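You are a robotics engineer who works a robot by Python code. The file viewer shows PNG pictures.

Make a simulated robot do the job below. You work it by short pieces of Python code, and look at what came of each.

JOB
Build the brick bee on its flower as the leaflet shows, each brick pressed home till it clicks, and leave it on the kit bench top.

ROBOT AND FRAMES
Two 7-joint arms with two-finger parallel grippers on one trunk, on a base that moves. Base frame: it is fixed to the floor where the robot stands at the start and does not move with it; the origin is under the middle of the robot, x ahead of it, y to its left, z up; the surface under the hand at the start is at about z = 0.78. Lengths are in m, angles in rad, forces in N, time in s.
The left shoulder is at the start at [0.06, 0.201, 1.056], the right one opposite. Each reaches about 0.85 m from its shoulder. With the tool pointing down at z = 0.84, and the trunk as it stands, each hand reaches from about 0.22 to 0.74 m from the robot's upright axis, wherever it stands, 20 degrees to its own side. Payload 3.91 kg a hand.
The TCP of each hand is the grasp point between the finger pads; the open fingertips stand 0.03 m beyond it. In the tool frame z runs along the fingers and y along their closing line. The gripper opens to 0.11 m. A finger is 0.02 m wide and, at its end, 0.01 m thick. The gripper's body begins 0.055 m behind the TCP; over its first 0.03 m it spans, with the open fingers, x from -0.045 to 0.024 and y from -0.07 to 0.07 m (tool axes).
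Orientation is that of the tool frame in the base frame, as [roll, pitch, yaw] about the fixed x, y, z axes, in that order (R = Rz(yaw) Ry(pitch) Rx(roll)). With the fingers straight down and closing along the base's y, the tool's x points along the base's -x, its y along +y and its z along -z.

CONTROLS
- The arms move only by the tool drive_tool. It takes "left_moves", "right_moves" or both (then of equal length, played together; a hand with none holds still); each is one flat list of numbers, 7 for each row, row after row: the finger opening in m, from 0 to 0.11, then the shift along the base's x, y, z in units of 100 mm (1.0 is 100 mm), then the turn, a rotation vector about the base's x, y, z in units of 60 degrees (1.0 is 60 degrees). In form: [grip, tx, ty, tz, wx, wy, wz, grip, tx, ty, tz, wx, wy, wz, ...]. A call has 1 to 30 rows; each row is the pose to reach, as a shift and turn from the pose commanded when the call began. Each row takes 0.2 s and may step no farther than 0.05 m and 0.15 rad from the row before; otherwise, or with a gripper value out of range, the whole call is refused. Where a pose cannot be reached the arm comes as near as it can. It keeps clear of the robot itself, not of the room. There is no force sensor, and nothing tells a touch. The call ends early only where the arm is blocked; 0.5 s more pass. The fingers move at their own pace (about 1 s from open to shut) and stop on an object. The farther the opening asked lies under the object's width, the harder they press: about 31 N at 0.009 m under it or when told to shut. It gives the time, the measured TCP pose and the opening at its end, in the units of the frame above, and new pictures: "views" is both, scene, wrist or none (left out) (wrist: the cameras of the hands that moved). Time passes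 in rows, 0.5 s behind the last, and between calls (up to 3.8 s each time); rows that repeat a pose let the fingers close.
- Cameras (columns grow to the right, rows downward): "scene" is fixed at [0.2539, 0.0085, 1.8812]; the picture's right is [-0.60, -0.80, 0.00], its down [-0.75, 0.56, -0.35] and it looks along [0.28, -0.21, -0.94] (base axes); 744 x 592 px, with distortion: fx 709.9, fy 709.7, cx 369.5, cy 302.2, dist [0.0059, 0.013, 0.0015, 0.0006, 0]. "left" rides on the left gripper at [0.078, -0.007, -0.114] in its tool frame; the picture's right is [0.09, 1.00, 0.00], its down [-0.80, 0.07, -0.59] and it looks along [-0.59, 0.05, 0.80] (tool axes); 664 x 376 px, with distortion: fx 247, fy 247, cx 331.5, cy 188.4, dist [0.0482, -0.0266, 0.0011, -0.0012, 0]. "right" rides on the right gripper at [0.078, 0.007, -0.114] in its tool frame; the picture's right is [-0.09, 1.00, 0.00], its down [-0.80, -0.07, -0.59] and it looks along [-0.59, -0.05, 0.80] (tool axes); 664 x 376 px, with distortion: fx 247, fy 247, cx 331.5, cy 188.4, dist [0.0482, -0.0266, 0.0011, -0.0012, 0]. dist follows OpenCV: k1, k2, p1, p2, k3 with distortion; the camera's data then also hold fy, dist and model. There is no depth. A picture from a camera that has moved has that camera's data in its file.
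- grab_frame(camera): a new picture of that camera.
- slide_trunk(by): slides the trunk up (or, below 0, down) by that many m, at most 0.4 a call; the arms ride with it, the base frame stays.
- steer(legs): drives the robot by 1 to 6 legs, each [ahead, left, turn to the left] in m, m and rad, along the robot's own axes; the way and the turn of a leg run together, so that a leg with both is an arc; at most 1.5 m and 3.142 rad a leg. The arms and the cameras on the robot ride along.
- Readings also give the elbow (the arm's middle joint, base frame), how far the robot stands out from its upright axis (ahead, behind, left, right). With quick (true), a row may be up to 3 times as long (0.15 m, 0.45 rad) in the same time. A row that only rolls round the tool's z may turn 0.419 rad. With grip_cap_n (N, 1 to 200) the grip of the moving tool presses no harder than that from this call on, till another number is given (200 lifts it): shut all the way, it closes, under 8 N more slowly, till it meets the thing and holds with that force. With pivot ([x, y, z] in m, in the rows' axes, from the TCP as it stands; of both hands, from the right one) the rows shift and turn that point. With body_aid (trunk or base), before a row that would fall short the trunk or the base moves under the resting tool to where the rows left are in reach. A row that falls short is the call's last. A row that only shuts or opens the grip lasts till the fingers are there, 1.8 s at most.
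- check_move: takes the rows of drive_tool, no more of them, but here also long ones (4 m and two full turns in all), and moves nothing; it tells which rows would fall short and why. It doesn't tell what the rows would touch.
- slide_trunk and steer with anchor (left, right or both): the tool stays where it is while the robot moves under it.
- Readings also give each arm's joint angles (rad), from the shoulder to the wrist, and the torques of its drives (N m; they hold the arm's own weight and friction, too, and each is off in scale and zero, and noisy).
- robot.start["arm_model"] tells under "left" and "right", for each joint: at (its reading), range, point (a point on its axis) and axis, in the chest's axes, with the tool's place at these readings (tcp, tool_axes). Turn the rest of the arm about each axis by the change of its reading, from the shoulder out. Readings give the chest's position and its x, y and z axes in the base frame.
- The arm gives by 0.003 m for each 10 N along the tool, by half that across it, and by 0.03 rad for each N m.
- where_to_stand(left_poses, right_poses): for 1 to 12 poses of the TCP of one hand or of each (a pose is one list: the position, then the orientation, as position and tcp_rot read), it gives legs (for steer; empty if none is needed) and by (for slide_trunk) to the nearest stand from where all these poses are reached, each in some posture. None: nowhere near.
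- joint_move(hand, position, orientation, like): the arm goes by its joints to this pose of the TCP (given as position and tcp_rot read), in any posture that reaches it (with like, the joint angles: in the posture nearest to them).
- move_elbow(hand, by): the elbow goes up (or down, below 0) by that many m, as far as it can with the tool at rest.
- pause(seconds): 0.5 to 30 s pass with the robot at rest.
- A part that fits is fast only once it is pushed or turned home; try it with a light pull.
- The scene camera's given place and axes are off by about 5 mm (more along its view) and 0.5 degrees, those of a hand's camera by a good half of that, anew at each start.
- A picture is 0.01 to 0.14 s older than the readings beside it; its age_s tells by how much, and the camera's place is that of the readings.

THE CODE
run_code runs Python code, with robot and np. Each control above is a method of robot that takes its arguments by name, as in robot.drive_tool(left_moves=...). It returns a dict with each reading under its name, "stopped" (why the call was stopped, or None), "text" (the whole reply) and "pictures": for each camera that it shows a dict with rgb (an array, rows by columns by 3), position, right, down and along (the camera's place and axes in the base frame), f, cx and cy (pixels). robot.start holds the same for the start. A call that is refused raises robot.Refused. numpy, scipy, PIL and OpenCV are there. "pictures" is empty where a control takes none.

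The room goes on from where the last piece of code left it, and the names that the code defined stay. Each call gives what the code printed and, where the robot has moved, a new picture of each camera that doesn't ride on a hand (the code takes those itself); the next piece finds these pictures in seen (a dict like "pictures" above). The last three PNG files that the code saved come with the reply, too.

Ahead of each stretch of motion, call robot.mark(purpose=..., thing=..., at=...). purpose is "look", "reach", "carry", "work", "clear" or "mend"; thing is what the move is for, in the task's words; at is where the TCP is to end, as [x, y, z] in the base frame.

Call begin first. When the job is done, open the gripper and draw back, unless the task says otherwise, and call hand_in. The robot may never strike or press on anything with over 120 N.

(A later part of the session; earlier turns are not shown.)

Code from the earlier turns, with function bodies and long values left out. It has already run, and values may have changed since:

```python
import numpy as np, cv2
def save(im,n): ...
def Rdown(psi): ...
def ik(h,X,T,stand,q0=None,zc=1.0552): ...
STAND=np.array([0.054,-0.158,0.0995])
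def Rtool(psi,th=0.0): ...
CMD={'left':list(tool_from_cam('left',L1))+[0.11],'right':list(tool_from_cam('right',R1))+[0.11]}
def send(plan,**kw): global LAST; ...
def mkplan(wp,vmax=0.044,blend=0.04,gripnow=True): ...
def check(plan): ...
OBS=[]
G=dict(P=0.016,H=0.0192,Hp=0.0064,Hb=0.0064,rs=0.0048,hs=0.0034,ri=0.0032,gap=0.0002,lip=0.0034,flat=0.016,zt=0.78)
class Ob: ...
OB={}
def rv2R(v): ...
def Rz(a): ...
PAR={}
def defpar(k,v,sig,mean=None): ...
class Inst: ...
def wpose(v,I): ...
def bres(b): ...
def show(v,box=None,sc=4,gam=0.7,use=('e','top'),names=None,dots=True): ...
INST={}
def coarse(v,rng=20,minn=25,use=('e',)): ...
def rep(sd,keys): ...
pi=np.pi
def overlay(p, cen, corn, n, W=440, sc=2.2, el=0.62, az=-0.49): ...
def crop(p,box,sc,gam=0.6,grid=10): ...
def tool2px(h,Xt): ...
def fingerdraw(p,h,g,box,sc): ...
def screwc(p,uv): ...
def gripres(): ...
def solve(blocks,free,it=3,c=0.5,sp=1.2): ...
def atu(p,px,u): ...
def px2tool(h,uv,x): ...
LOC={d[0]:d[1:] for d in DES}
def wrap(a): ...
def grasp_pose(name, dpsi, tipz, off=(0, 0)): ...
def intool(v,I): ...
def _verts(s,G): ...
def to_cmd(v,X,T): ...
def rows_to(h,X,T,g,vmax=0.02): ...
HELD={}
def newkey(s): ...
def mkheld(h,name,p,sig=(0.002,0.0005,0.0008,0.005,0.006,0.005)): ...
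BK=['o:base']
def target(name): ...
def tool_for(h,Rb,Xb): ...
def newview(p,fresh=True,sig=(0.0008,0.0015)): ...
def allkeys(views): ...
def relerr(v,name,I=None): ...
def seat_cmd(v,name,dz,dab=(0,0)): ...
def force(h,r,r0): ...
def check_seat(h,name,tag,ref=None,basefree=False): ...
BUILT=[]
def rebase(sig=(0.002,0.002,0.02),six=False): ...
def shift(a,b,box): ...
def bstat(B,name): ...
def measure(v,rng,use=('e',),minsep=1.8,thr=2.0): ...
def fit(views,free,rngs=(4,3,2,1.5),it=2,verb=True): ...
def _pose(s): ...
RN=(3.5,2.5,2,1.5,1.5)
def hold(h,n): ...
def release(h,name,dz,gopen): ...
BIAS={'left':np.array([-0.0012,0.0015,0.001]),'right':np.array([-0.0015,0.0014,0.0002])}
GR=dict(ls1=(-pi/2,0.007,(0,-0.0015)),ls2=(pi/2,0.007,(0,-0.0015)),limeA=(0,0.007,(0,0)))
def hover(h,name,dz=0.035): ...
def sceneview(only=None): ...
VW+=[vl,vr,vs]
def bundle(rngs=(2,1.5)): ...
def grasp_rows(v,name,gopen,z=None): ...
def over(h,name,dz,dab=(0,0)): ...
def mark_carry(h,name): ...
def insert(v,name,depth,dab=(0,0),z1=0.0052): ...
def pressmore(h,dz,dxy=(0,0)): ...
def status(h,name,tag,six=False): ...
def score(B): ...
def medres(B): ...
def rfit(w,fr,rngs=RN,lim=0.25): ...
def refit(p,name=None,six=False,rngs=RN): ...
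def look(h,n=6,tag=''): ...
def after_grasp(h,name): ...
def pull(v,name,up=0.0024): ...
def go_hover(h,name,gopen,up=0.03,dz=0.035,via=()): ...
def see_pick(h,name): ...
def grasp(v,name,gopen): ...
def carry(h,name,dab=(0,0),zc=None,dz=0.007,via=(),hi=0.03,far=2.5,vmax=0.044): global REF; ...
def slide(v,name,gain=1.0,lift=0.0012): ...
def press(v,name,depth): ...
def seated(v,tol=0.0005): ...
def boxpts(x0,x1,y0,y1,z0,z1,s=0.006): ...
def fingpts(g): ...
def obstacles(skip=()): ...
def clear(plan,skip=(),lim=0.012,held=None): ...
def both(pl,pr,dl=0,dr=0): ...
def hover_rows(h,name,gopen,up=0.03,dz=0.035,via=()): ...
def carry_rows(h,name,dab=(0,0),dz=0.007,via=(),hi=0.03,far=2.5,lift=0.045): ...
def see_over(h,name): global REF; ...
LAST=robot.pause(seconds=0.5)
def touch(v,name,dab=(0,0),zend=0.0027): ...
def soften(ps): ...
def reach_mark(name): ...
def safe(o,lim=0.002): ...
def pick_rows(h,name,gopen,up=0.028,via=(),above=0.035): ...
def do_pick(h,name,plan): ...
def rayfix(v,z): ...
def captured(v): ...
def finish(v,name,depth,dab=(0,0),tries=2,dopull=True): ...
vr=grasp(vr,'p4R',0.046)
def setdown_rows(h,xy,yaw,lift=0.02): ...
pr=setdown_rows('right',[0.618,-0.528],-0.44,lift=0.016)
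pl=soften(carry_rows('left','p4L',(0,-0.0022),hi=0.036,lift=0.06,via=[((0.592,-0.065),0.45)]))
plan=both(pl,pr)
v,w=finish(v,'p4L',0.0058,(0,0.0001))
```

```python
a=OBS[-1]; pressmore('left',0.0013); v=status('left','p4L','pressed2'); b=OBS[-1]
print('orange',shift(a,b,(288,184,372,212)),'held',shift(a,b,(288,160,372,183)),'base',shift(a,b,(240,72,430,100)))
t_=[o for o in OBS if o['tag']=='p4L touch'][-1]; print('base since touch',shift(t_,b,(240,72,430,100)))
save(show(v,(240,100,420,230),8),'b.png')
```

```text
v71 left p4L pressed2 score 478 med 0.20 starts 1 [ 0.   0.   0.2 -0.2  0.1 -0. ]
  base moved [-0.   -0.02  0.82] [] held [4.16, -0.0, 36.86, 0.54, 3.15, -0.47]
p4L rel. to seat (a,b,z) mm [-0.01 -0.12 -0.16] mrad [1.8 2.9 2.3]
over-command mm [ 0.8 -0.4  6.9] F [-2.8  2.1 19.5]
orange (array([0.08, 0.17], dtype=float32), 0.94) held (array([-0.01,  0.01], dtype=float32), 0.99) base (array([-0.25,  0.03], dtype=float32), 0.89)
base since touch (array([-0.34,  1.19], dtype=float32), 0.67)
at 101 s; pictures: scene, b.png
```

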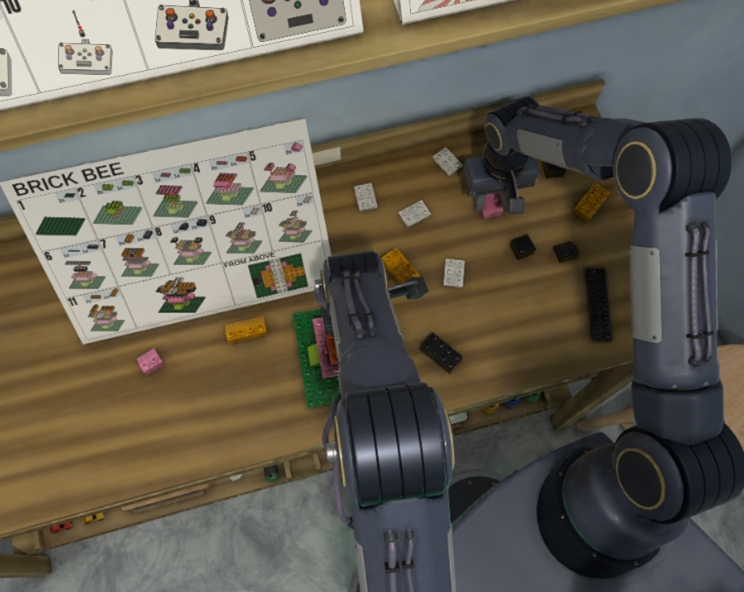

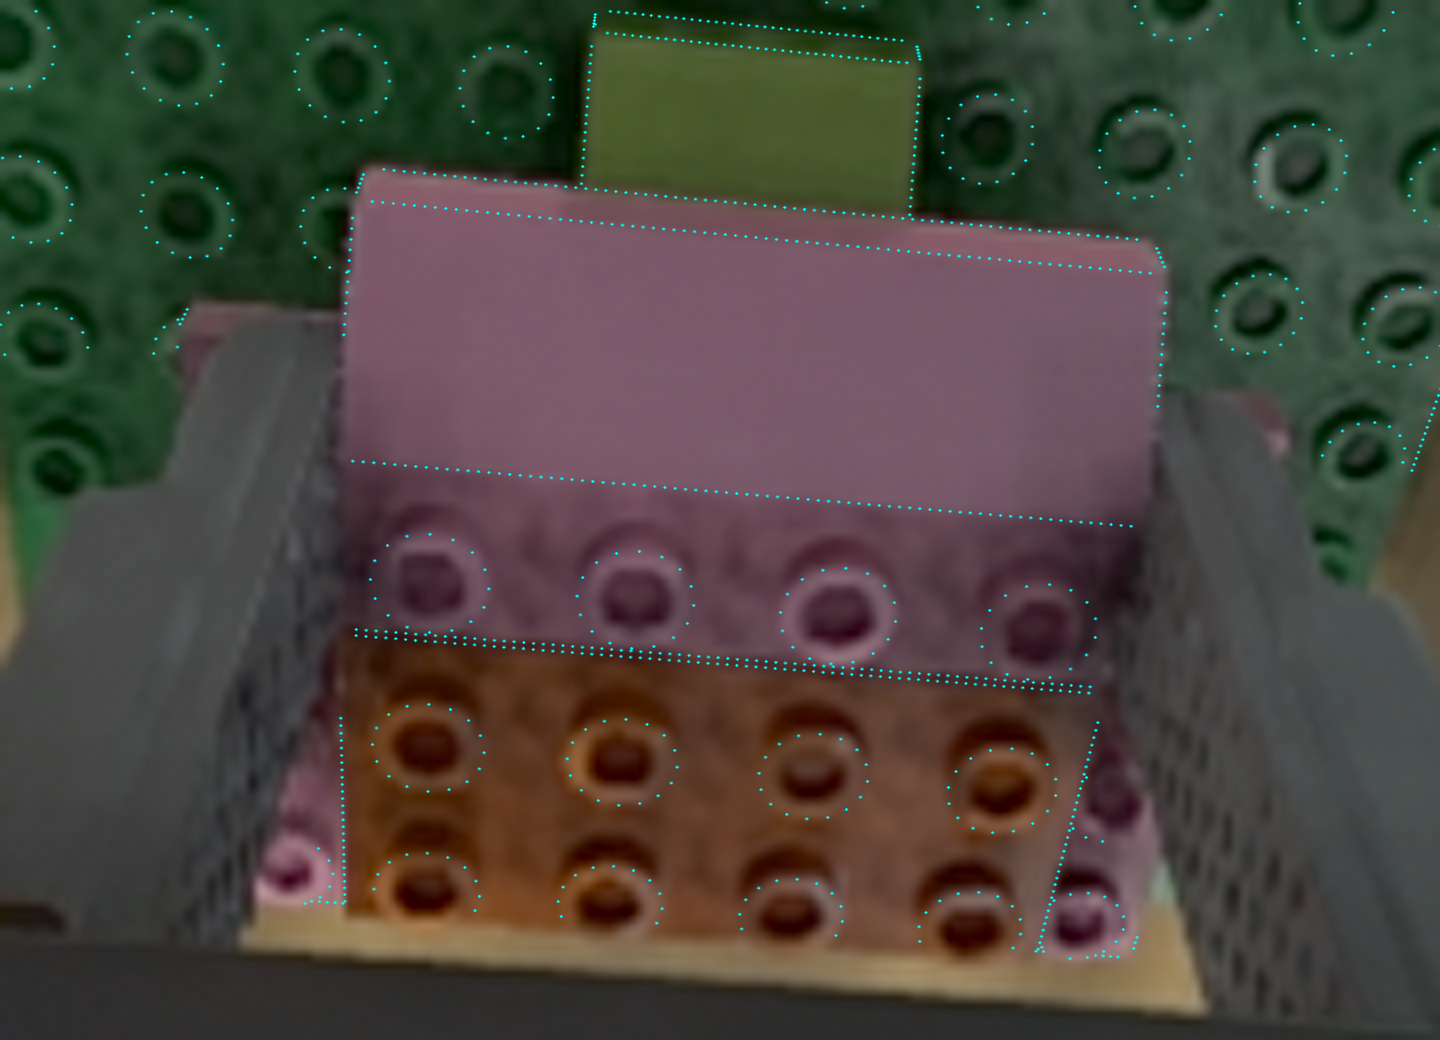

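```python
a=OBS[-1]; pressmore('left',0.0012); v=status('left','p4L','pressed3'); b=OBS[-1]
print('orange',shift(a,b,(288,184,372,212)),'held',shift(a,b,(288,160,372,183)),'base',shift(a,b,(240,72,430,100)))
```

```text
v72 left p4L pressed3 score 473 med 0.20 starts 1 [ 0.  -0.   0.2 -0.3  0.  -0. ]
  base moved [-0.    0.01  0.07] [] held [4.16, -0.0, 36.85, 0.52, 3.27, -0.41]
p4L rel. to seat (a,b,z) mm [-0.01 -0.13 -0.16] mrad [1.7 2.9 2.2]
over-command mm [ 0.8 -0.4  8.1] F [-2.9  2.1 20.4]
orange (array([ 0.01, -0.  ], dtype=float32), 1.0) held (array([-0.01,  0.  ], dtype=float32), 1.0) base (array([-0.01, -0.  ], dtype=float32), 0.99)
at 102 s; pictures: scene
```

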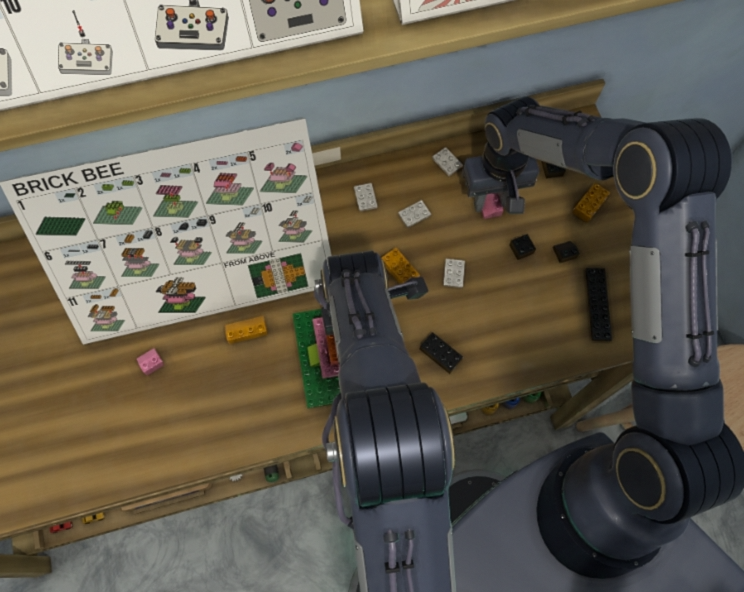

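```python
VW.append(v); w=pull(v,'p4L',0.002)
```

```text
v73 left p4L pull score 430 med 0.20 starts 1 [ 0.   0.2 -0.3 -0.   0.   0. ]
  base moved [-0.06 -0.88  0.65] [ 1.22  6.22 -5.45] held [4.17, -0.01, 36.95, 0.75, 4.4, -0.61]
p4L rel. to seat (a,b,z) mm [-0.04  0.28 -0.26] mrad [-10.3   3.2   2.3]
  tool rose mm 0.96
at 103 s; pictures: scene
```

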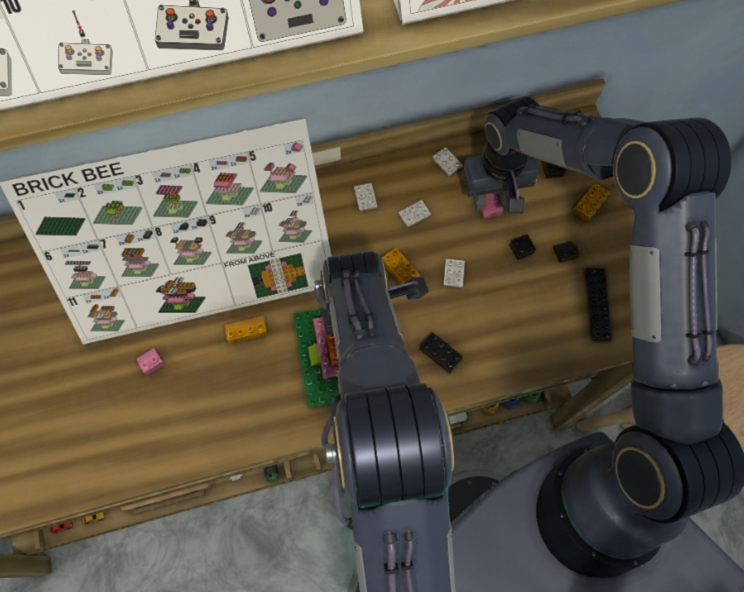

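```python
a=OBS[-2]; b=OBS[-1]; s=[shift(a,b,(288,184,372,212)),shift(a,b,(288,160,372,183)),shift(a,b,(240,72,430,100))]; print(s)
assert all(np.abs(x[0]).max()<0.25 for x in s)
# right: the slope stands on the bench where the hand holds it
p=look('right',tag='p4R down'); wv=newview(p); rfit(wv,[wv['key'],HELD['right'].key]); R,X=wpose(wv,HELD['right']); print('on bench?',(X[2]-G['zt'])*1e3)
XL0,TL0,_=CMD['left']; XR0,TR0,_=CMD['right']; XL=XL0-[0,0,0.0014]
robot.mark(purpose='clear',thing='let go of the long pink slopes (step 4)',at=(XL+[0,0,0.03]).round(3).tolist())
send({'left':[(XL,TL0,0),(XL,TL0,0.076)],'right':[(XR0,TR0,0),(XR0,TR0,0.046)]})
HELD.clear(); BUILT.append('p4L'); rebase()
k=newkey('o:p4R'); defpar(k,[X[0],X[1],np.arctan2(R[1,0],R[0,0])],[0.002,0.002,0.02]); INST['p4R']=Inst(OB['p4R'],'table',k)
GR.update(p4R=(pi/2,0.007,(0,-0.004)),p2L=(pi/2,0.007,(0,-0.0042)),p2R=(pi/2,0.007,(0,-0.0042)))
pl=pick_rows('left','p2L',0.048,up=0.03,via=[(np.array([0.60,-0.06,0.902]),Rdown(0.6))]); pr=pick_rows('right','p4R',0.08,up=0.036,above=0.022)
plan=both(pl,pr,dr=max(0,len(pl)-len(pr))); o=clear(plan); c=check(plan); print(len(pl),len(pr))
```

```text
[(array([ 0.  , -0.02], dtype=float32), 0.98), (array([ 0.01, -0.02], dtype=float32), 0.99), (array([-0.07, -0.06], dtype=float32), 0.95)]
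v74 right p4R down score 553 med 0.17 starts 1 [ 0.2  0.8 -0.9  1.1  0.4  0. ]
on bench? -0.09386719426229817
  near: {'l:fing-pinkP': '7.2@1/18', 'l:fing-orange': '1.4@2/18', 'l:fing-p4L': '1.4@2/18', 'l:fing-p2L': '8.2@12/18', 'l:fing-bench': '7.0@15/18', 'r:fing-bench': '5.0@1/18', 'r:fing-p4R': '7.0@1/18'}
  hands gap 0.170
every row is in reach
15 18
at 104 s; pictures: scene
```

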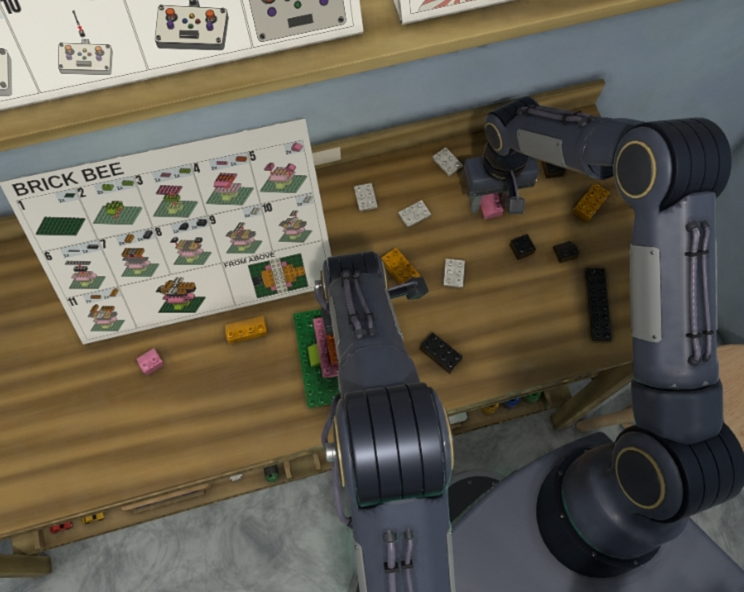

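```python
pl=pick_rows('left','p2L',0.048,up=0.042,via=[(np.array([0.60,-0.06,0.905]),Rdown(0.6))])
plan=both(pl,pr,dl=max(0,len(pr)-len(pl))*0); o=clear(plan)
if safe(o,0.003):
    robot.mark(purpose='reach',thing='the long pink slope by its ends (step 4); the small pink slope (step 5)',at=grasp_pose('p4R',*GR['p4R'])[0].round(3).tolist())
    send({k:p+[(p[-1][0],p[-1][1],0.0)] for k,p in plan.items()})
    vl=after_grasp('left','p2L'); vr=after_grasp('right','p4R')
    save(np.hstack([show(vl,(200,40,470,230),3.3),show(vr,(200,40,470,230),3.3)]),'a.png')
    plan={'right':soften(carry_rows('right','p4R',(0,0.0022),hi=0.038,lift=0.06,via=[((0.565,-0.27),0.7)]))}; o=clear(plan); c=check(plan)
```

```text
near: {'l:fing-pinkP': '7.0@1/18', 'l:fing-orange': '5.1@1/18', 'l:fing-p4L': '5.1@1/18', 'l:fing-p2L': '8.2@13/18', 'l:fing-bench': '7.0@16/18', 'r:fing-bench': '5.0@1/18', 'r:fing-p4R': '7.0@1/18'}
  hands gap 0.170
v75 left p2L held score 163 med 0.18 starts 1 [-0.4 -0.9  0.9 -0.7  0.4  0.3]
  g 0.0304 held [-4.01, -0.11, 36.0, 0.31, -1.0, -0.12] true-cmd [-2.64  2.07  1.38]
v76 right p4R held score 191 med 0.19 starts 1 [ 0.1 -0.7  0.4 -0.1 -0.   0.2]
  g 0.0624 held [-4.45, -0.18, 36.94, -0.26, 1.13, 0.49] true-cmd [-0.39  0.16  0.69]
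  near: {'r:fing-bench': '10.9@1/18', 'r:held-bench': '3.9@1/18', 'r:held-orange': '2.6@18/18', 'r:fing-orange': '3.9@18/18', 'r:held-pinkP': '3.2@18/18', 'r:held-limeA': '9.6@18/18', 'r:fing-pinkP': '10.1@18/18'}
  hands gap 0.153
every row is in reach
at 109 s; pictures: scene, a.png
```

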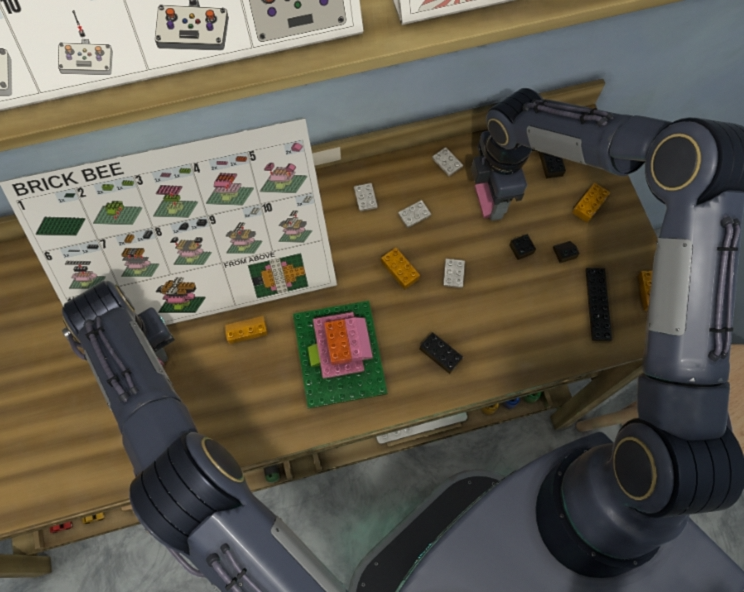

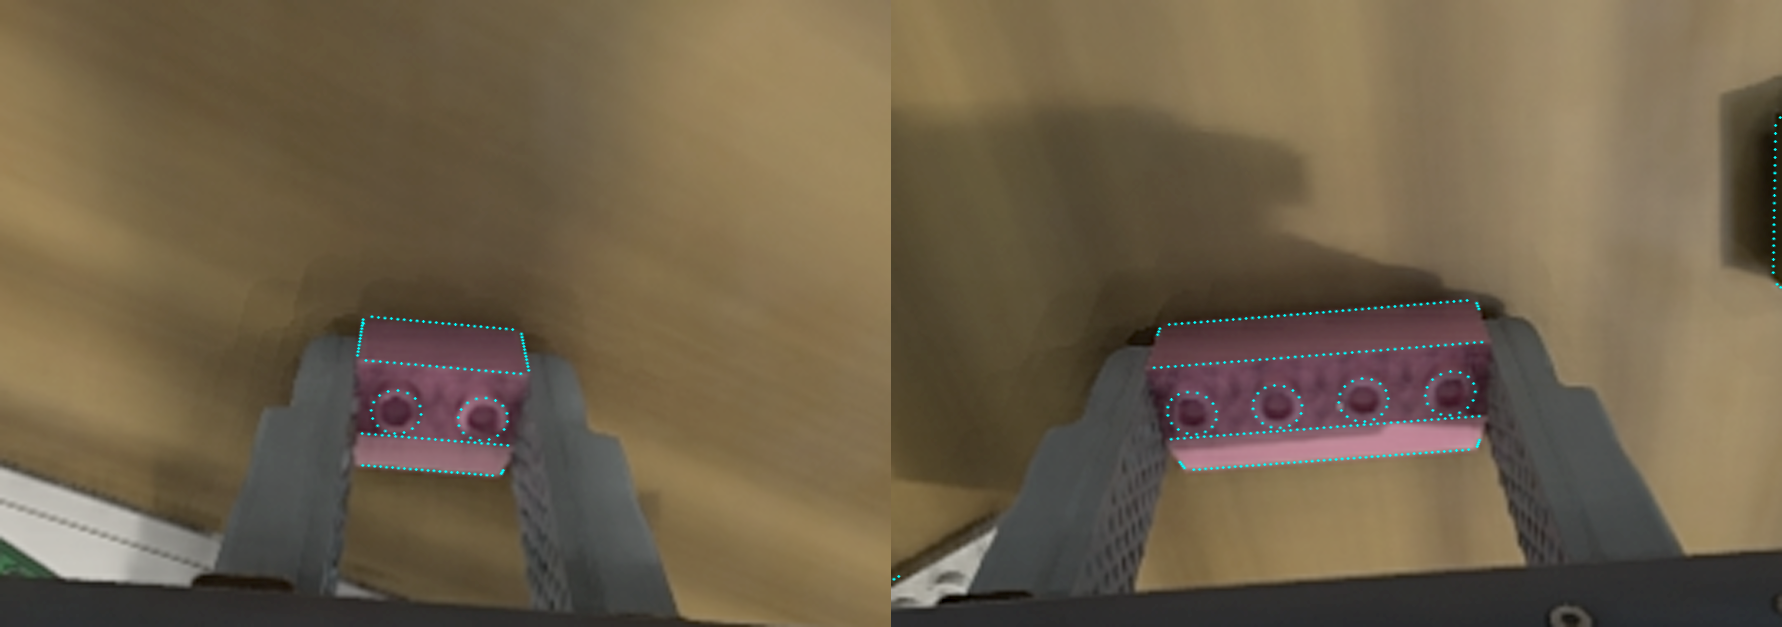

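```python
mark_carry('right','p4R'); send(plan); v=see_over('right','p4R'); save(show(v,(130,0,530,230),3.5),'b.png')
```

```text
v77 right p4R over score 715 med 0.20 starts 1 [-0.6  0.5 -1.  -0.5  0.   0.1]
  base moved [-0.19  0.43  0.33] [] held [-4.45, -0.17, 36.91, -0.36, -0.69, 0.6]
p4R rel. to seat (a,b,z) mm [-1.27  2.57  6.29] mrad [ 6.9  1.8 -0.1]
  true-cmd [-2.07  1.81 -0.4 ]
at 113 s; pictures: scene, b.png
```

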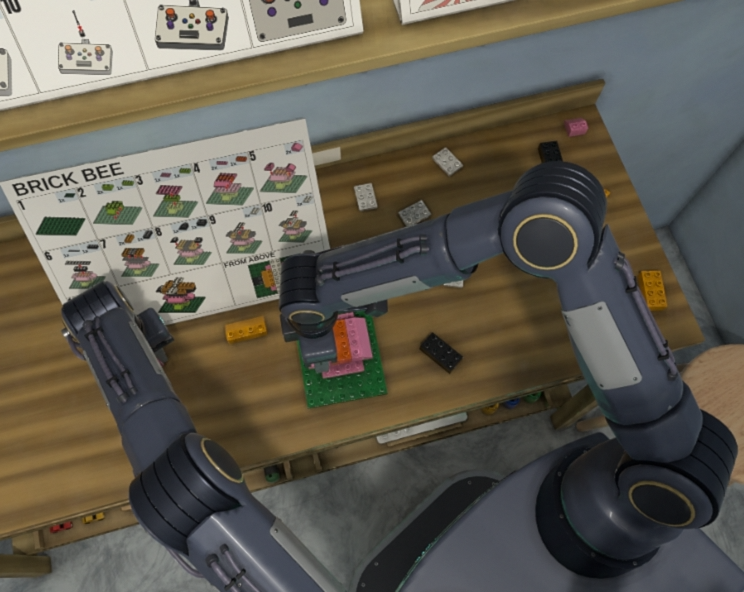

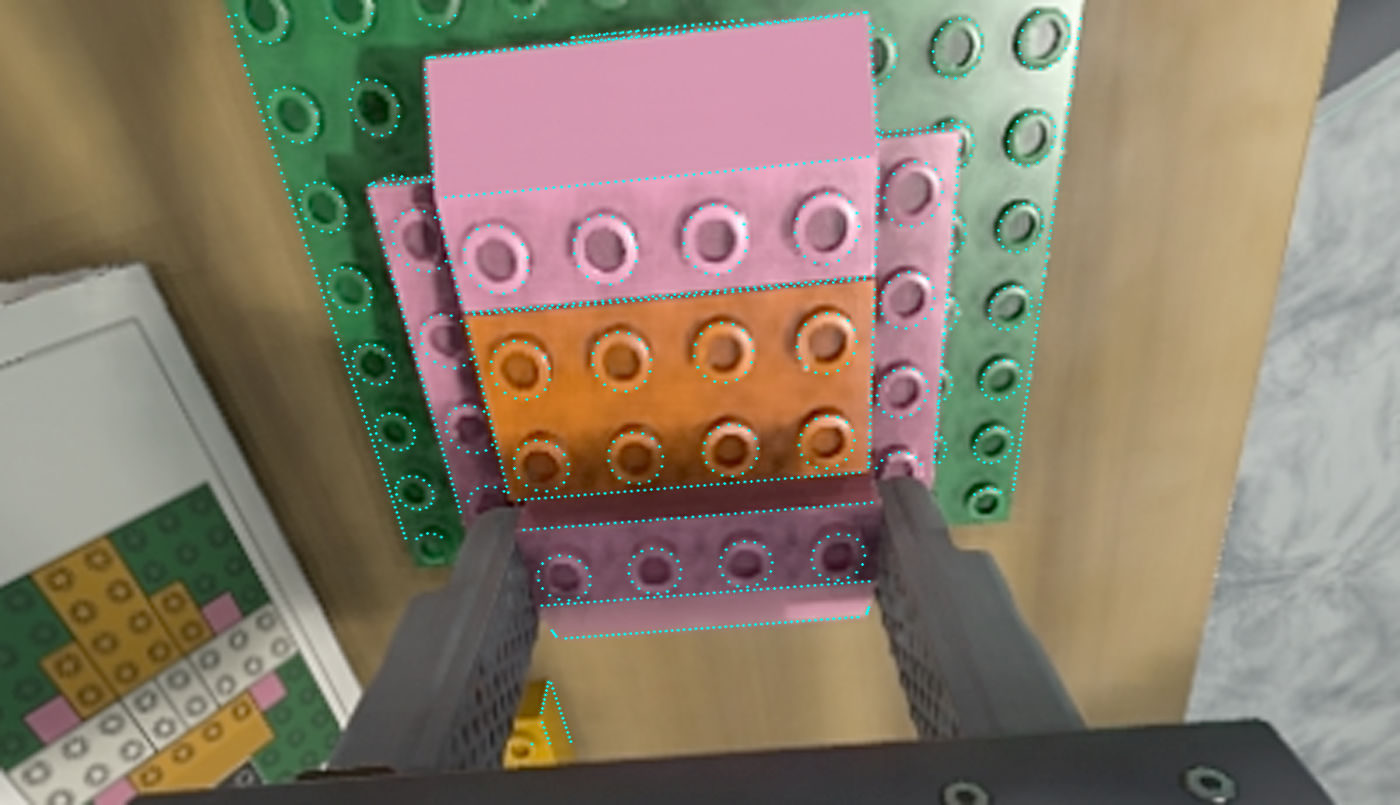

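```python
def confirm(v,name,step=0.0012,n=3):
    h=v['h']
    for i in range(n):
        e0,r0=v['err']; pressmore(h,step); v=status(h,name,'confirm'); e,r=v['err']
        if abs(e[2]-e0[2])<0.00009: return v,True
    return v,False
def finish(v,name,depth,dab=(0,0),tries=2,dopull=True,conf=True,up=0.0022):
    v=touch(v,name,dab)
    for i in range(tries+1):
        ok=captured(v)
        if ok or i==tries or np.hypot(*v['err'][0][:2])>0.002: break
        v=slide(v,name)
    if not ok: print('NOT CAPTURED'); return v,None
    z0=v['err'][0][2]; v=press(v,name,depth); tr=z0-v['err'][0][2]; print('  travel %.2f'%(tr*1e3))
    if conf and 0.001<tr<0.0035:
        v,ok=confirm(v,name); tr=z0-v['err'][0][2]; print('  travel %.2f'%(tr*1e3),ok)
    if not(ok and tr>0.0031 and abs(v['err'][0][2])<0.0008): print('NOT SEATED'); return v,None
    return v,(pull(v,name,up) if dopull else None)
VW.append(v); v,w=finish(v,'p4R',0.0075,(0,-0.0001))
```

```text
v78 right p4R touch score 725 med 0.19 starts 1 [-0.1  0.7 -1.5  0.   0.6  0.1]
  base moved [-0.26 -1.22 -1.63] [] held [-4.46, -0.19, 36.9, -0.17, -0.49, 0.65]
p4R rel. to seat (a,b,z) mm [-0.04  0.08  3.45] mrad [-3.7 -3.5  0.5]
over-command mm [-1.5  0.2 -0. ] F [-0.6  0.8  0.3]
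  lateral if captured [-0.05 -0.04]
v79 right p4R pressed score 625 med 0.24 starts 1 [ 0.3  0.3 -0.2  1.9 -1.3 -0. ]
  base moved [ 0.04 -0.01  0.59] [] held [-4.46, -0.21, 36.89, -0.03, 0.13, 0.57]
p4R rel. to seat (a,b,z) mm [-0.05  0.1  -0.26] mrad [-2.7 -2.   1.5]
over-command mm [-1.4  0.2  6.5] F [-0.9 -2.6 18.1]
  travel 3.71
v80 right p4R pull score 669 med 0.22 starts 1 [-0.8  1.3 -0.2  0.2  0.1  0.2]
  base moved [-0.06 -0.06 -1.74] [ 1.94 -7.98 -1.77] held [-4.45, -0.21, 36.88, 0.17, 0.42, 0.52]
p4R rel. to seat (a,b,z) mm [-0.03  0.08 -0.03] mrad [ 1.8 -0.1  0.8]
  tool rose mm 1.96
at 116 s; pictures: scene
```

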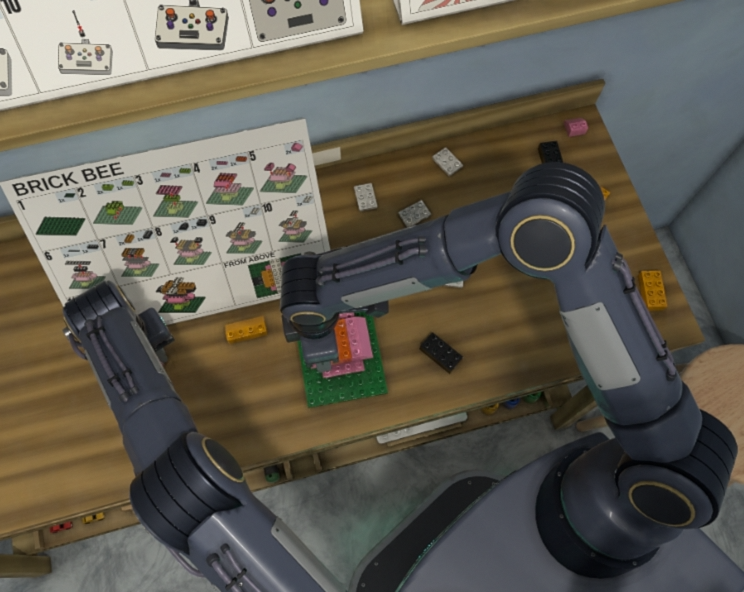

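```python
def devcheck(views,names,sig=(0.0002,0.0002,0.001,0.02,0.02,0.004)):
    ws=[]; dk={}
    for n in names: dk[n]=newkey('dev:'+n); defpar(dk[n],np.zeros(6),sig)
    keys=[]
    for v0 in views:
        w=dict(v0); w['insts']=[Inst(I.ob,I.mode,I.key,I.loc,dk[I.ob.name]) if I.mode=='model' and I.ob.name in dk else I for I in v0['insts']]; ws.append(w)
        keys+=[w['key']]+[I.key for I in w['insts'] if I.ob.name=='base']
    keep={k:PAR[k].copy() for k in keys}
    sd,B=fit(ws,keys+list(dk.values()),(2,1.5,1.5),verb=False)
    for n in names: print('  ',n,(PAR[dk[n]]*1e3).round(2),'+-',(sd[dk[n]]*1e3).round(2)[2:5])
    print('   med',medres(B).round(3))
    for k in keep: PAR[k][:]=keep[k]
for x in (VW[-1],v,w): print(x['tag']); devcheck([x],['pinkP','orange','p4L'])
```

```text
p4R over
   pinkP [ 0.01 -0.04  0.29  3.87 -3.3   0.  ] +- [ 0.29 10.41  9.55]
   orange [ 0.01 -0.06  0.26  4.33 -0.67  0.6 ] +- [0.34 8.64 7.82]
   p4L [ 0.03 -0.01  0.09  5.12  1.16 -0.35] +- [0.37 6.32 8.44]
   med 0.192
p4R pressed
   pinkP [-0.03  0.12  0.35 -4.73 -3.2  -0.2 ] +- [ 0.28 10.59  9.77]
   orange [ 1.000e-02  8.000e-02  3.600e-01 -1.041e+01 -3.900e-01  2.100e-01] +- [0.34 9.07 7.98]
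   p4L [ 0.04  0.2   0.3  -9.74  0.94 -0.35] +- [0.34 7.95 8.33]
   med 0.201
p4R pull
   pinkP [-0.02  0.04  0.32  0.52 -4.36 -0.2 ] +- [ 0.28 11.22  9.95]
   orange [ 0.02  0.04  0.27 -3.36  0.02 -0.05] +- [ 0.34 10.41  8.59]
   p4L [ 0.04  0.1   0.18 -1.94 -0.16 -0.42] +- [0.36 9.19 8.94]
   med 0.205
at 116 s; pictures: none, as the robot has not moved
```

```python
VW.append(v if False else w); VW.pop()
release('right','p4R',0.002,0.076)
BIAS['right']=np.array([-0.001,0.0007,0.0])
pr=pick_rows('right','p2R',0.046,up=0.042,via=[(np.array([0.585,-0.45,0.90]),Rdown(0.2))],above=0.03)
BM={'left':np.array([-0.0014,0.0012,0.0014]),'right':np.array([-0.0019,0.0019,-0.0003])}
BIAS['left']=BM['left'].copy()
pl=soften(carry_rows('left','p2L',(0.0022,0),hi=0.034,lift=0.06,via=[((0.635,-0.04),0.6)]))
plan=both(pl,pr,dl=4); o=clear(plan); c=check(plan); print(len(pl),len(pr))
X,T=grasp_pose('p2R',*GR['p2R']); print(X,ik('right',X,T,STAND))
```

```text
near: {'l:fing-bench': '6.8@1/21', 'l:held-bench': '0.8@1/21', 'l:held-p4R': '2.6@19/21', 'l:held-orange': '2.6@19/21', 'l:held-p4L': '2.6@19/21', 'l:fing-orange': '4.4@19/21', 'l:fing-p4L': '4.4@19/21', 'l:fing-p4R': '4.4@19/21', 'l:held-pinkP': '3.2@19/21', 'l:fing-pinkP': '9.2@19/21', 'l:held-limeA': '9.6@19/21', 'r:fing-pinkP': '7.1@1/21', 'r:fing-orange': '4.8@2/21', 'r:fing-p4R': '4.8@2/21', 'r:hull-wall': '10.5@18/21', 'r:fing-p2R': '7.2@18/21', 'r:fing-bench': '7.0@21/21'}
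  hands gap 0.157
every row is in reach
15 21
[ 0.63919581 -0.7514722   0.81529173] (array([ 0.7466628 ,  1.29318137, -0.04524812,  0.19257513, -0.21211601,
        1.4179872 , -0.20783344]), np.float64(2.171756769266026e-05))
at 117 s; pictures: scene
```

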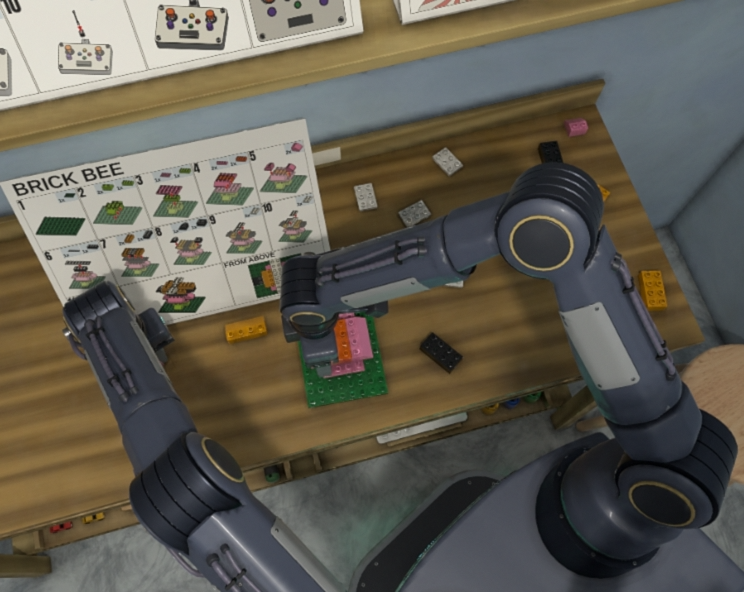

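```python
def grasp_pose(name,dpsi,tipz,off=(0,0),th=0.0):
    R,X=INST[name].pose(); yaw=np.arctan2(R[1,0],R[0,0]); T=Rtool(yaw+dpsi,th)
    return X+R@[off[0],off[1],0]+[0,0,tipz+0.006]-0.024*T[:,2],T
GR['p2R']=(pi/2,0.0072,(0,-0.0038),0.05)
pr=soften(hover_rows('right','p2R',0.048,up=0.042,dz=0.03,via=[(np.array([0.585,-0.45,0.90]),Rdown(0.2))]))
plan=both(pl,pr,dl=4); o=clear(plan); c=check(plan)
if safe(o) and 'every row' in c['text']:
    mark_carry('left','p2L'); send(plan); vr=see_pick('right','p2R'); v=see_over('left','p2L')
    save(np.hstack([show(v,(180,0,490,230),3),show(vr,(200,0,470,230),3)]),'a.png')
```

```text
near: {'l:fing-bench': '6.8@1/23', 'l:held-bench': '0.8@1/23', 'l:held-p4R': '2.6@19/23', 'l:held-orange': '2.6@19/23', 'l:held-p4L': '2.6@19/23', 'l:fing-orange': '4.4@19/23', 'l:fing-p4L': '4.4@19/23', 'l:fing-p4R': '4.4@19/23', 'l:held-pinkP': '3.2@19/23', 'l:fing-pinkP': '9.2@19/23', 'l:held-limeA': '9.6@19/23', 'r:fing-pinkP': '7.0@1/23', 'r:fing-orange': '4.8@2/23', 'r:fing-p4R': '4.8@2/23'}
  hands gap 0.157
every row is in reach
v81 right p2R hover score 204 med 0.19 starts 1 [ 0.7  0.5 -0.7  0.   0.1 -0. ]
   p2R moved [-0.1 -0.1  0.8] to go [  0.    0.3 -30.2] [0.5 1.9 1.7]
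v82 left p2L over score 856 med 0.25 starts 8 [ 1.2 -0.1  0.3  0.1 -0.7  1.6]
  base moved [-0.03 -0.12  1.38] [] held [-4.04, -0.1, 35.95, 0.31, -3.75, -0.04]
p2L rel. to seat (a,b,z) mm [1.57 0.22 6.98] mrad [-3.4 -0.5  0.4]
  true-cmd [-1.78  1.69  1.34]
at 123 s; pictures: scene, a.png
```

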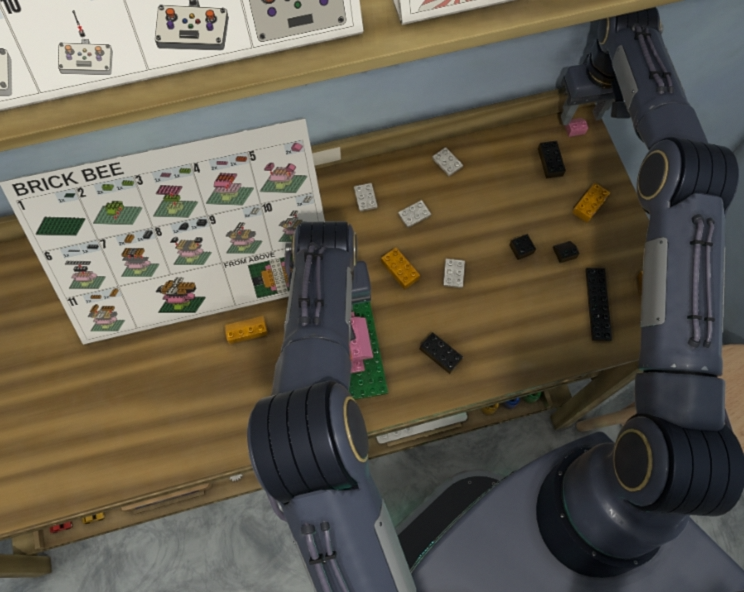

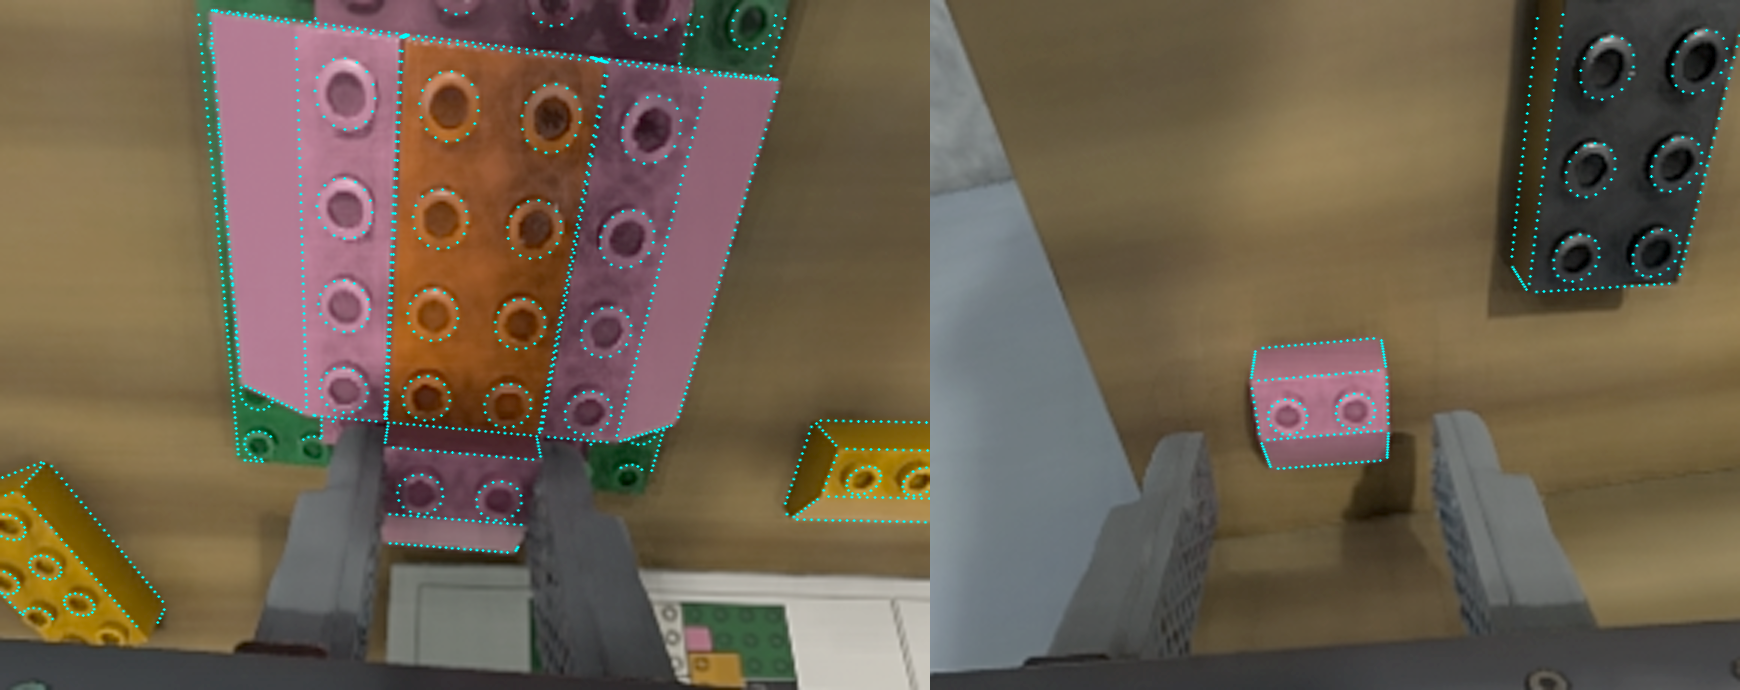

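```python
VW+=[v,vr]; bundle(); devcheck([v],['orange','p4L','p4R'])
rfit.__defaults__=(RN,0.29)
v=refit(v,'p2L')
```

```text
bundle 30 24
{'P': 16.0, 'H': 19.2, 'Hp': 6.4, 'Hb': 6.22, 'rs': 4.55, 'hs': 3.85, 'ri': 2.94, 'gap': 0.21, 'lip': 6.78, 'flat': 15.99, 'zt': 778.43, 'bt': 0.39}
he:left [ 4.12 -2.19 -1.81 -3.36 -1.42 -9.53] +- [0.16 0.12 0.18 0.52 0.64 0.71]
he:right [ 2.4   0.04 -3.54 -5.34  0.08 -3.94] +- [0.13 0.09 0.16 0.39 0.49 0.57]
base#138 [ 543.05 -156.59 -444.45] +- [0.21 0.21 1.47]
   orange [  0.03   0.12  -0.04 -11.25  -3.12  -0.  ] +- [0.41 8.87 7.01]
   p4L [  0.1    0.04   0.13 -12.04  -2.21  -0.95] +- [0.36 6.6  6.43]
   p4R [-0.15  0.08  0.19 -4.97 -3.57  0.2 ] +- [0.36 5.95 6.26]
   med 0.201
v83 left p2L over score 868 med 0.24 starts 1 [ 1.1 -0.2  0.5  0.2 -0.8  1.2]
  base moved [-0.   -0.    0.04] [] held [-4.01, -0.11, 35.95, 0.32, -4.44, -0.05]
p2L rel. to seat (a,b,z) mm [1.47 0.22 7.06] mrad [-3.3 -1.2 -0.2]
at 123 s; pictures: none, as the robot has not moved
```

```python
GRP=[]  # (key, pivot z, first height that it moves)
def _pose(s):
    q=PAR[s.key]
    if s.mode=='held': return rv2R(q[3:])@s.R0,q[:3]
    R=Rz(q[2]); X=np.array([q[0],q[1],G['zt']])
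    if len(q)==6: X[2]+=q[3]; R=rv2R([q[4],q[5],0])@R
    if s.mode=='model':
        a,b,nH,nP,yw=s.loc; l=np.array([a*G['P'],b*G['P'],0.0064+nH*G['H']+nP*G['Hp']]); Rl=Rz(yw); z0=l[2]
        if s.dev: d=PAR[s.dev]; l=l+d[:3]; Rl=rv2R(d[3:])@Rl
        for k,zp,zf in reversed(getattr(s,'grp',())):
            if z0>=zf-1e-4:
                d=PAR[k]; Q=rv2R([d[0],d[1],0]); pv=np.array([0,0,zp]); l=pv+Q@(l-pv)+[0,0,d[2]]; Rl=Q@Rl
        X=X+R@l; R=R@Rl
    return R,X
Inst.pose=_pose
Inst.keys=lambda s:[s.key]+([s.dev] if s.dev else [])+[g[0] for g in getattr(s,'grp',())]
GDEF=[(0.032,0.0448)]
def minst(n,dev=None):
    I=Inst(OB[n],'model',BK[0],LOC[n],dev); I.grp=tuple(GRP); return I
def rebase(sig=(0.002,0.002,0.02),six=False):
    k=newkey('base'); q=PAR[BK[0]][:3]
    if six: defpar(k,np.r_[q,0,0,0],list(sig)+[0.002,0.02,0.02])
    else: defpar(k,q,sig)
    BK[0]=k; INST['base']=Inst(OB['base'],'table',k); old=list(GRP); GRP.clear()
    for i,(zp,zf) in enumerate(GDEF):
        g=newkey('lean'); defpar(g,PAR[old[i][0]] if i<len(old) else np.zeros(3),[0.012,0.008,0.0003],mean=np.zeros(3)); GRP.append((g,zp,zf))
    for n in BUILT: INST[n]=minst(n)
def target(name): return minst(name).pose()
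def leans(): return [(PAR[g[0]]*1e3).round(1).tolist() for g in GRP]
def refit(p,name=None,six=False,rngs=RN):
    old=PAR[BK[0]].copy(); rebase(six=six); w=newview(p,sig=(0.001,0.0012)); h=w['h']
    fr=[w['key'],BK[0]]+[g[0] for g in GRP]+([HELD[h].key] if h in HELD else [])
    sd,B=rfit(w,fr,rngs); w['B']=B; print('  base moved',((PAR[BK[0]][:3]-old[:3])*1e3).round(1),(PAR[BK[0]][3:]*1e3).round(1),'lean',leans(),'held',(PAR[HELD[h].key]*1e3).round(1).tolist() if h in HELD else '')
    if name: w['err']=relerr(w,name)
    return w
def leancheck(v0):
    g=newkey('lean'); defpar(g,np.zeros(3),[0.03,0.03,0.001]); w=dict(v0); ins=[]
    for I in v0['insts']:
        if I.mode=='model': I=Inst(I.ob,I.mode,I.key,I.loc); I.grp=((g,0.032,0.0448),)
        ins.append(I)
    w['insts']=ins; keys=[w['key']]+[I.key for I in ins if I.ob.name=='base']; keep={k:PAR[k].copy() for k in keys}
    sd,B=fit([w],keys+[g],(2,1.5,1.5),verb=False); print(v0['tag'],(PAR[g]*1e3).round(2),(sd[g]*1e3).round(2),medres(B).round(3))
    for k in keep: PAR[k][:]=keep[k]
for x in VW:
    if x['h']!='scene' and any(I.ob.name=='pinkP' and I.mode=='model' for I in x['insts']) and 'hover' not in x['tag']: leancheck(x)
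leancheck(w)
v=refit(v,'p2L')
```

```text
orange over [-8.61  4.51  0.33] [5.25 4.75 0.42] 0.176
orange pressed [-9.25  9.79 -0.19] [5.08 3.52 0.28] 0.192
p4L over [ 3.87  4.68 -0.11] [6.22 4.04 0.31] 0.177
p4L pressed3 [5.81 1.15 0.08] [6.26 3.94 0.34] 0.198
p4R over [4.63 0.06 0.29] [3.12 2.82 0.23] 0.191
p2L over [-9.9  -1.79  0.23] [2.55 3.65 0.19] 0.206
p4R pull [-7.06  0.16  0.23] [6.61 4.   0.23] 0.202
v84 left p2L over score 919 med 0.20 starts 1 [ 1.2 -0.1  0.5 -0.2 -0.   1. ]
  base moved [ 0.  -0.1 -0.3] [] lean [[-9.4, -1.5, 0.2]] held [-4.0, -0.1, 35.9, 0.3, -5.1, -0.0]
p2L rel. to seat (a,b,z) mm [1.46 0.25 6.89] mrad [ 5.4  0.2 -0.1]
at 123 s; pictures: none, as the robot has not moved
```

```python
v,w=finish(v,'p2L',0.0045,(-0.0001,0))
```

```text
v85 left p2L touch score 947 med 0.21 starts 1 [ 0.  -0.2  1.1 -0.2 -0.1 -0.1]
  base moved [ 0.4 -0.4 -0.2] [] lean [[-9.3, 0.4, 0.2]] held [-4.0, -0.1, 35.9, 0.4, -4.6, -0.0]
p2L rel. to seat (a,b,z) mm [-0.58 -0.07  3.84] mrad [ 5.8 -0.5  0.2]
over-command mm [-0.4  0.1  1.3] F [-0.6  1.   1.9]
  lateral if captured [-0.46 -0.06]
v86 left p2L slide score 973 med 0.20 starts 1 [ 0.  -0.2  1.1 -0.2 -0.  -0.1]
  base moved [ 0.1 -0.3 -0.2] [] lean [[-9.5, 0.6, 0.1]] held [-4.0, -0.1, 35.9, 0.6, -4.3, -0.1]
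p2L rel. to seat (a,b,z) mm [-0.59 -0.07  3.86] mrad [ 5.8 -0.5  0.1]
over-command mm [-0.8 -0.   1.3] F [-0.6  0.8  2.2]
  lateral if captured [-0.45 -0.06]
v87 left p2L slide score 952 med 0.21 starts 1 [-0.2 -0.7  1.1 -2.  -0.3  0.5]
  base moved [ 0.7 -0.1  1.1] [] lean [[-10.3, 2.3, 0.2]] held [-4.0, -0.1, 35.9, 0.6, -4.2, -0.1]
p2L rel. to seat (a,b,z) mm [-0.58 -0.07  3.91] mrad [ 5.5 -1.  -0.7]
over-command mm [-0.6  0.2  1.3] F [-0.9 -0.1  1.4]
  lateral if captured [-0.42 -0.05]
NOT CAPTURED
at 126 s; pictures: scene
```

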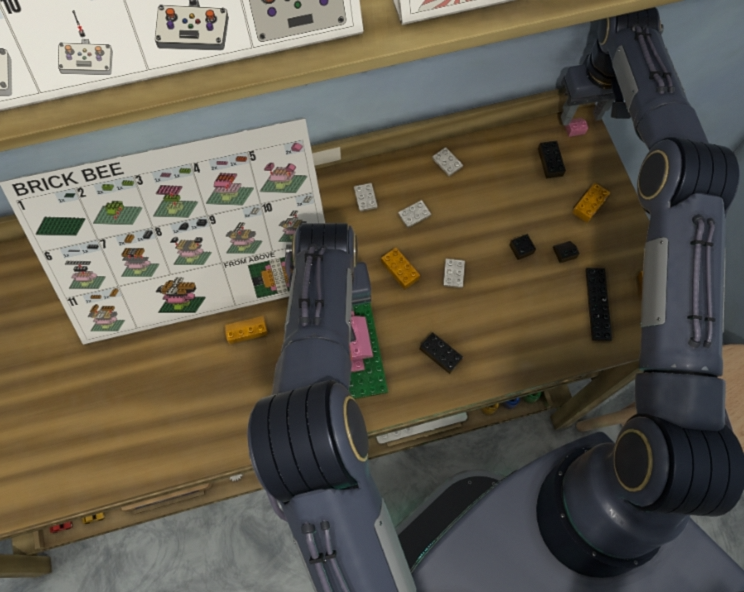

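```python
def press_in(v,name,depth,dopull=True,up=0.0022,step=0.0012):
    z0=v['err'][0][2]; v=press(v,name,depth); tr=z0-v['err'][0][2]; print('  travel %.2f'%(tr*1e3)); ok=True
    if 0.001<tr<0.0035:
        v,ok=confirm(v,name,step); tr=z0-v['err'][0][2]; print('  travel %.2f'%(tr*1e3),ok)
    if not(ok and tr>0.0031 and abs(v['err'][0][2])<0.0009): print('NOT SEATED'); return v,None
    return v,(pull(v,name,up) if dopull else None)
def finish(v,name,depth,dab=(0,0),tries=2,**kw):
    v=touch(v,name,dab); ok=captured(v)
    for i in range(tries):
        if ok or np.hypot(*v['err'][0][:2])>0.002: break
        e0=v['err'][0]; v=slide(v,name); e=v['err'][0]
        ok=captured(v) or (np.hypot(*(e-e0)[:2])<0.00015 and np.hypot(*e[:2])<0.0008)
    if not ok: print('NOT CAPTURED'); return v,None
    return press_in(v,name,depth,**kw)
v,w=press_in(v,'p2L',0.0045)
```

```text
v88 left p2L pressed score 953 med 0.21 starts 1 [-0.3  0.1  1.5  0.1 -0.   1.1]
  base moved [ 0.1  0.1 -0.5] [] lean [[-10.2, 2.1, 0.1]] held [-4.0, -0.1, 35.9, 0.7, -3.7, -0.1]
p2L rel. to seat (a,b,z) mm [-0.56 -0.09  0.9 ] mrad [ 5.7  0.1 -0.6]
over-command mm [-0.5  0.1  5.4] F [-2.5  1.6 10.5]
  travel 3.01
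v89 left p2L confirm score 946 med 0.21 starts 1 [-0.3  0.1  1.5  0.1 -0.1  1. ]
  base moved [ 0.  -0.  -0.2] [] lean [[-10.1, 1.9, 0.1]] held [-4.0, -0.1, 35.9, 0.7, -3.5, -0.0]
p2L rel. to seat (a,b,z) mm [-0.57 -0.09  0.89] mrad [ 5.1 -0.3 -0.5]
over-command mm [-0.5  0.2  6.6] F [-2.9  2.  12.4]
  travel 3.02 True
NOT SEATED
at 127 s; pictures: scene
```

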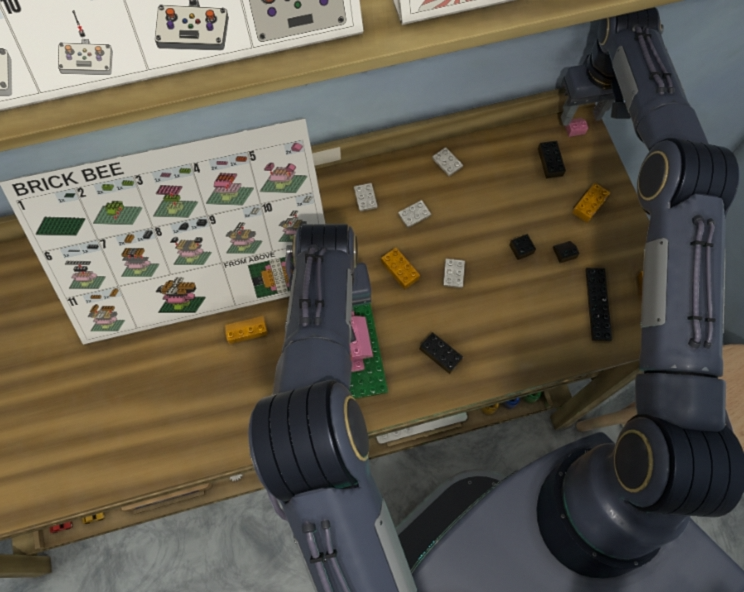

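```python
print(rayfix(v,0.0)*1e3); a=OBS[-1]; w=pull(v,'p2L',0.0026); b=OBS[-1]
print('orange',shift(a,b,(312,20,365,135)),'held',shift(a,b,(312,150,352,182)))
save(crop(b,(270,110,400,200),10),'a.png')
```

```text
[ 0.00107347 -0.03110471  0.        ]
v90 left p2L pull score 924 med 0.20 starts 1 [ 0.1 -0.2 -0.6 -0.5  0.3  1.9]
  base moved [ 0.5 -0.2  0.7] [ 1.1 -7.4 -3. ] lean [[-2.8, -2.4, -0.0]] held [-4.0, -0.1, 35.9, 0.8, -3.3, -0.1]
p2L rel. to seat (a,b,z) mm [-0.57 -0.14  0.86] mrad [ 1.9  4.  -1.2]
  tool rose mm 1.46
orange (array([-0.12, -0.29], dtype=float32), 0.95) held (array([ 0.02, -0.01], dtype=float32), 0.99)
at 128 s; pictures: scene, a.png
```

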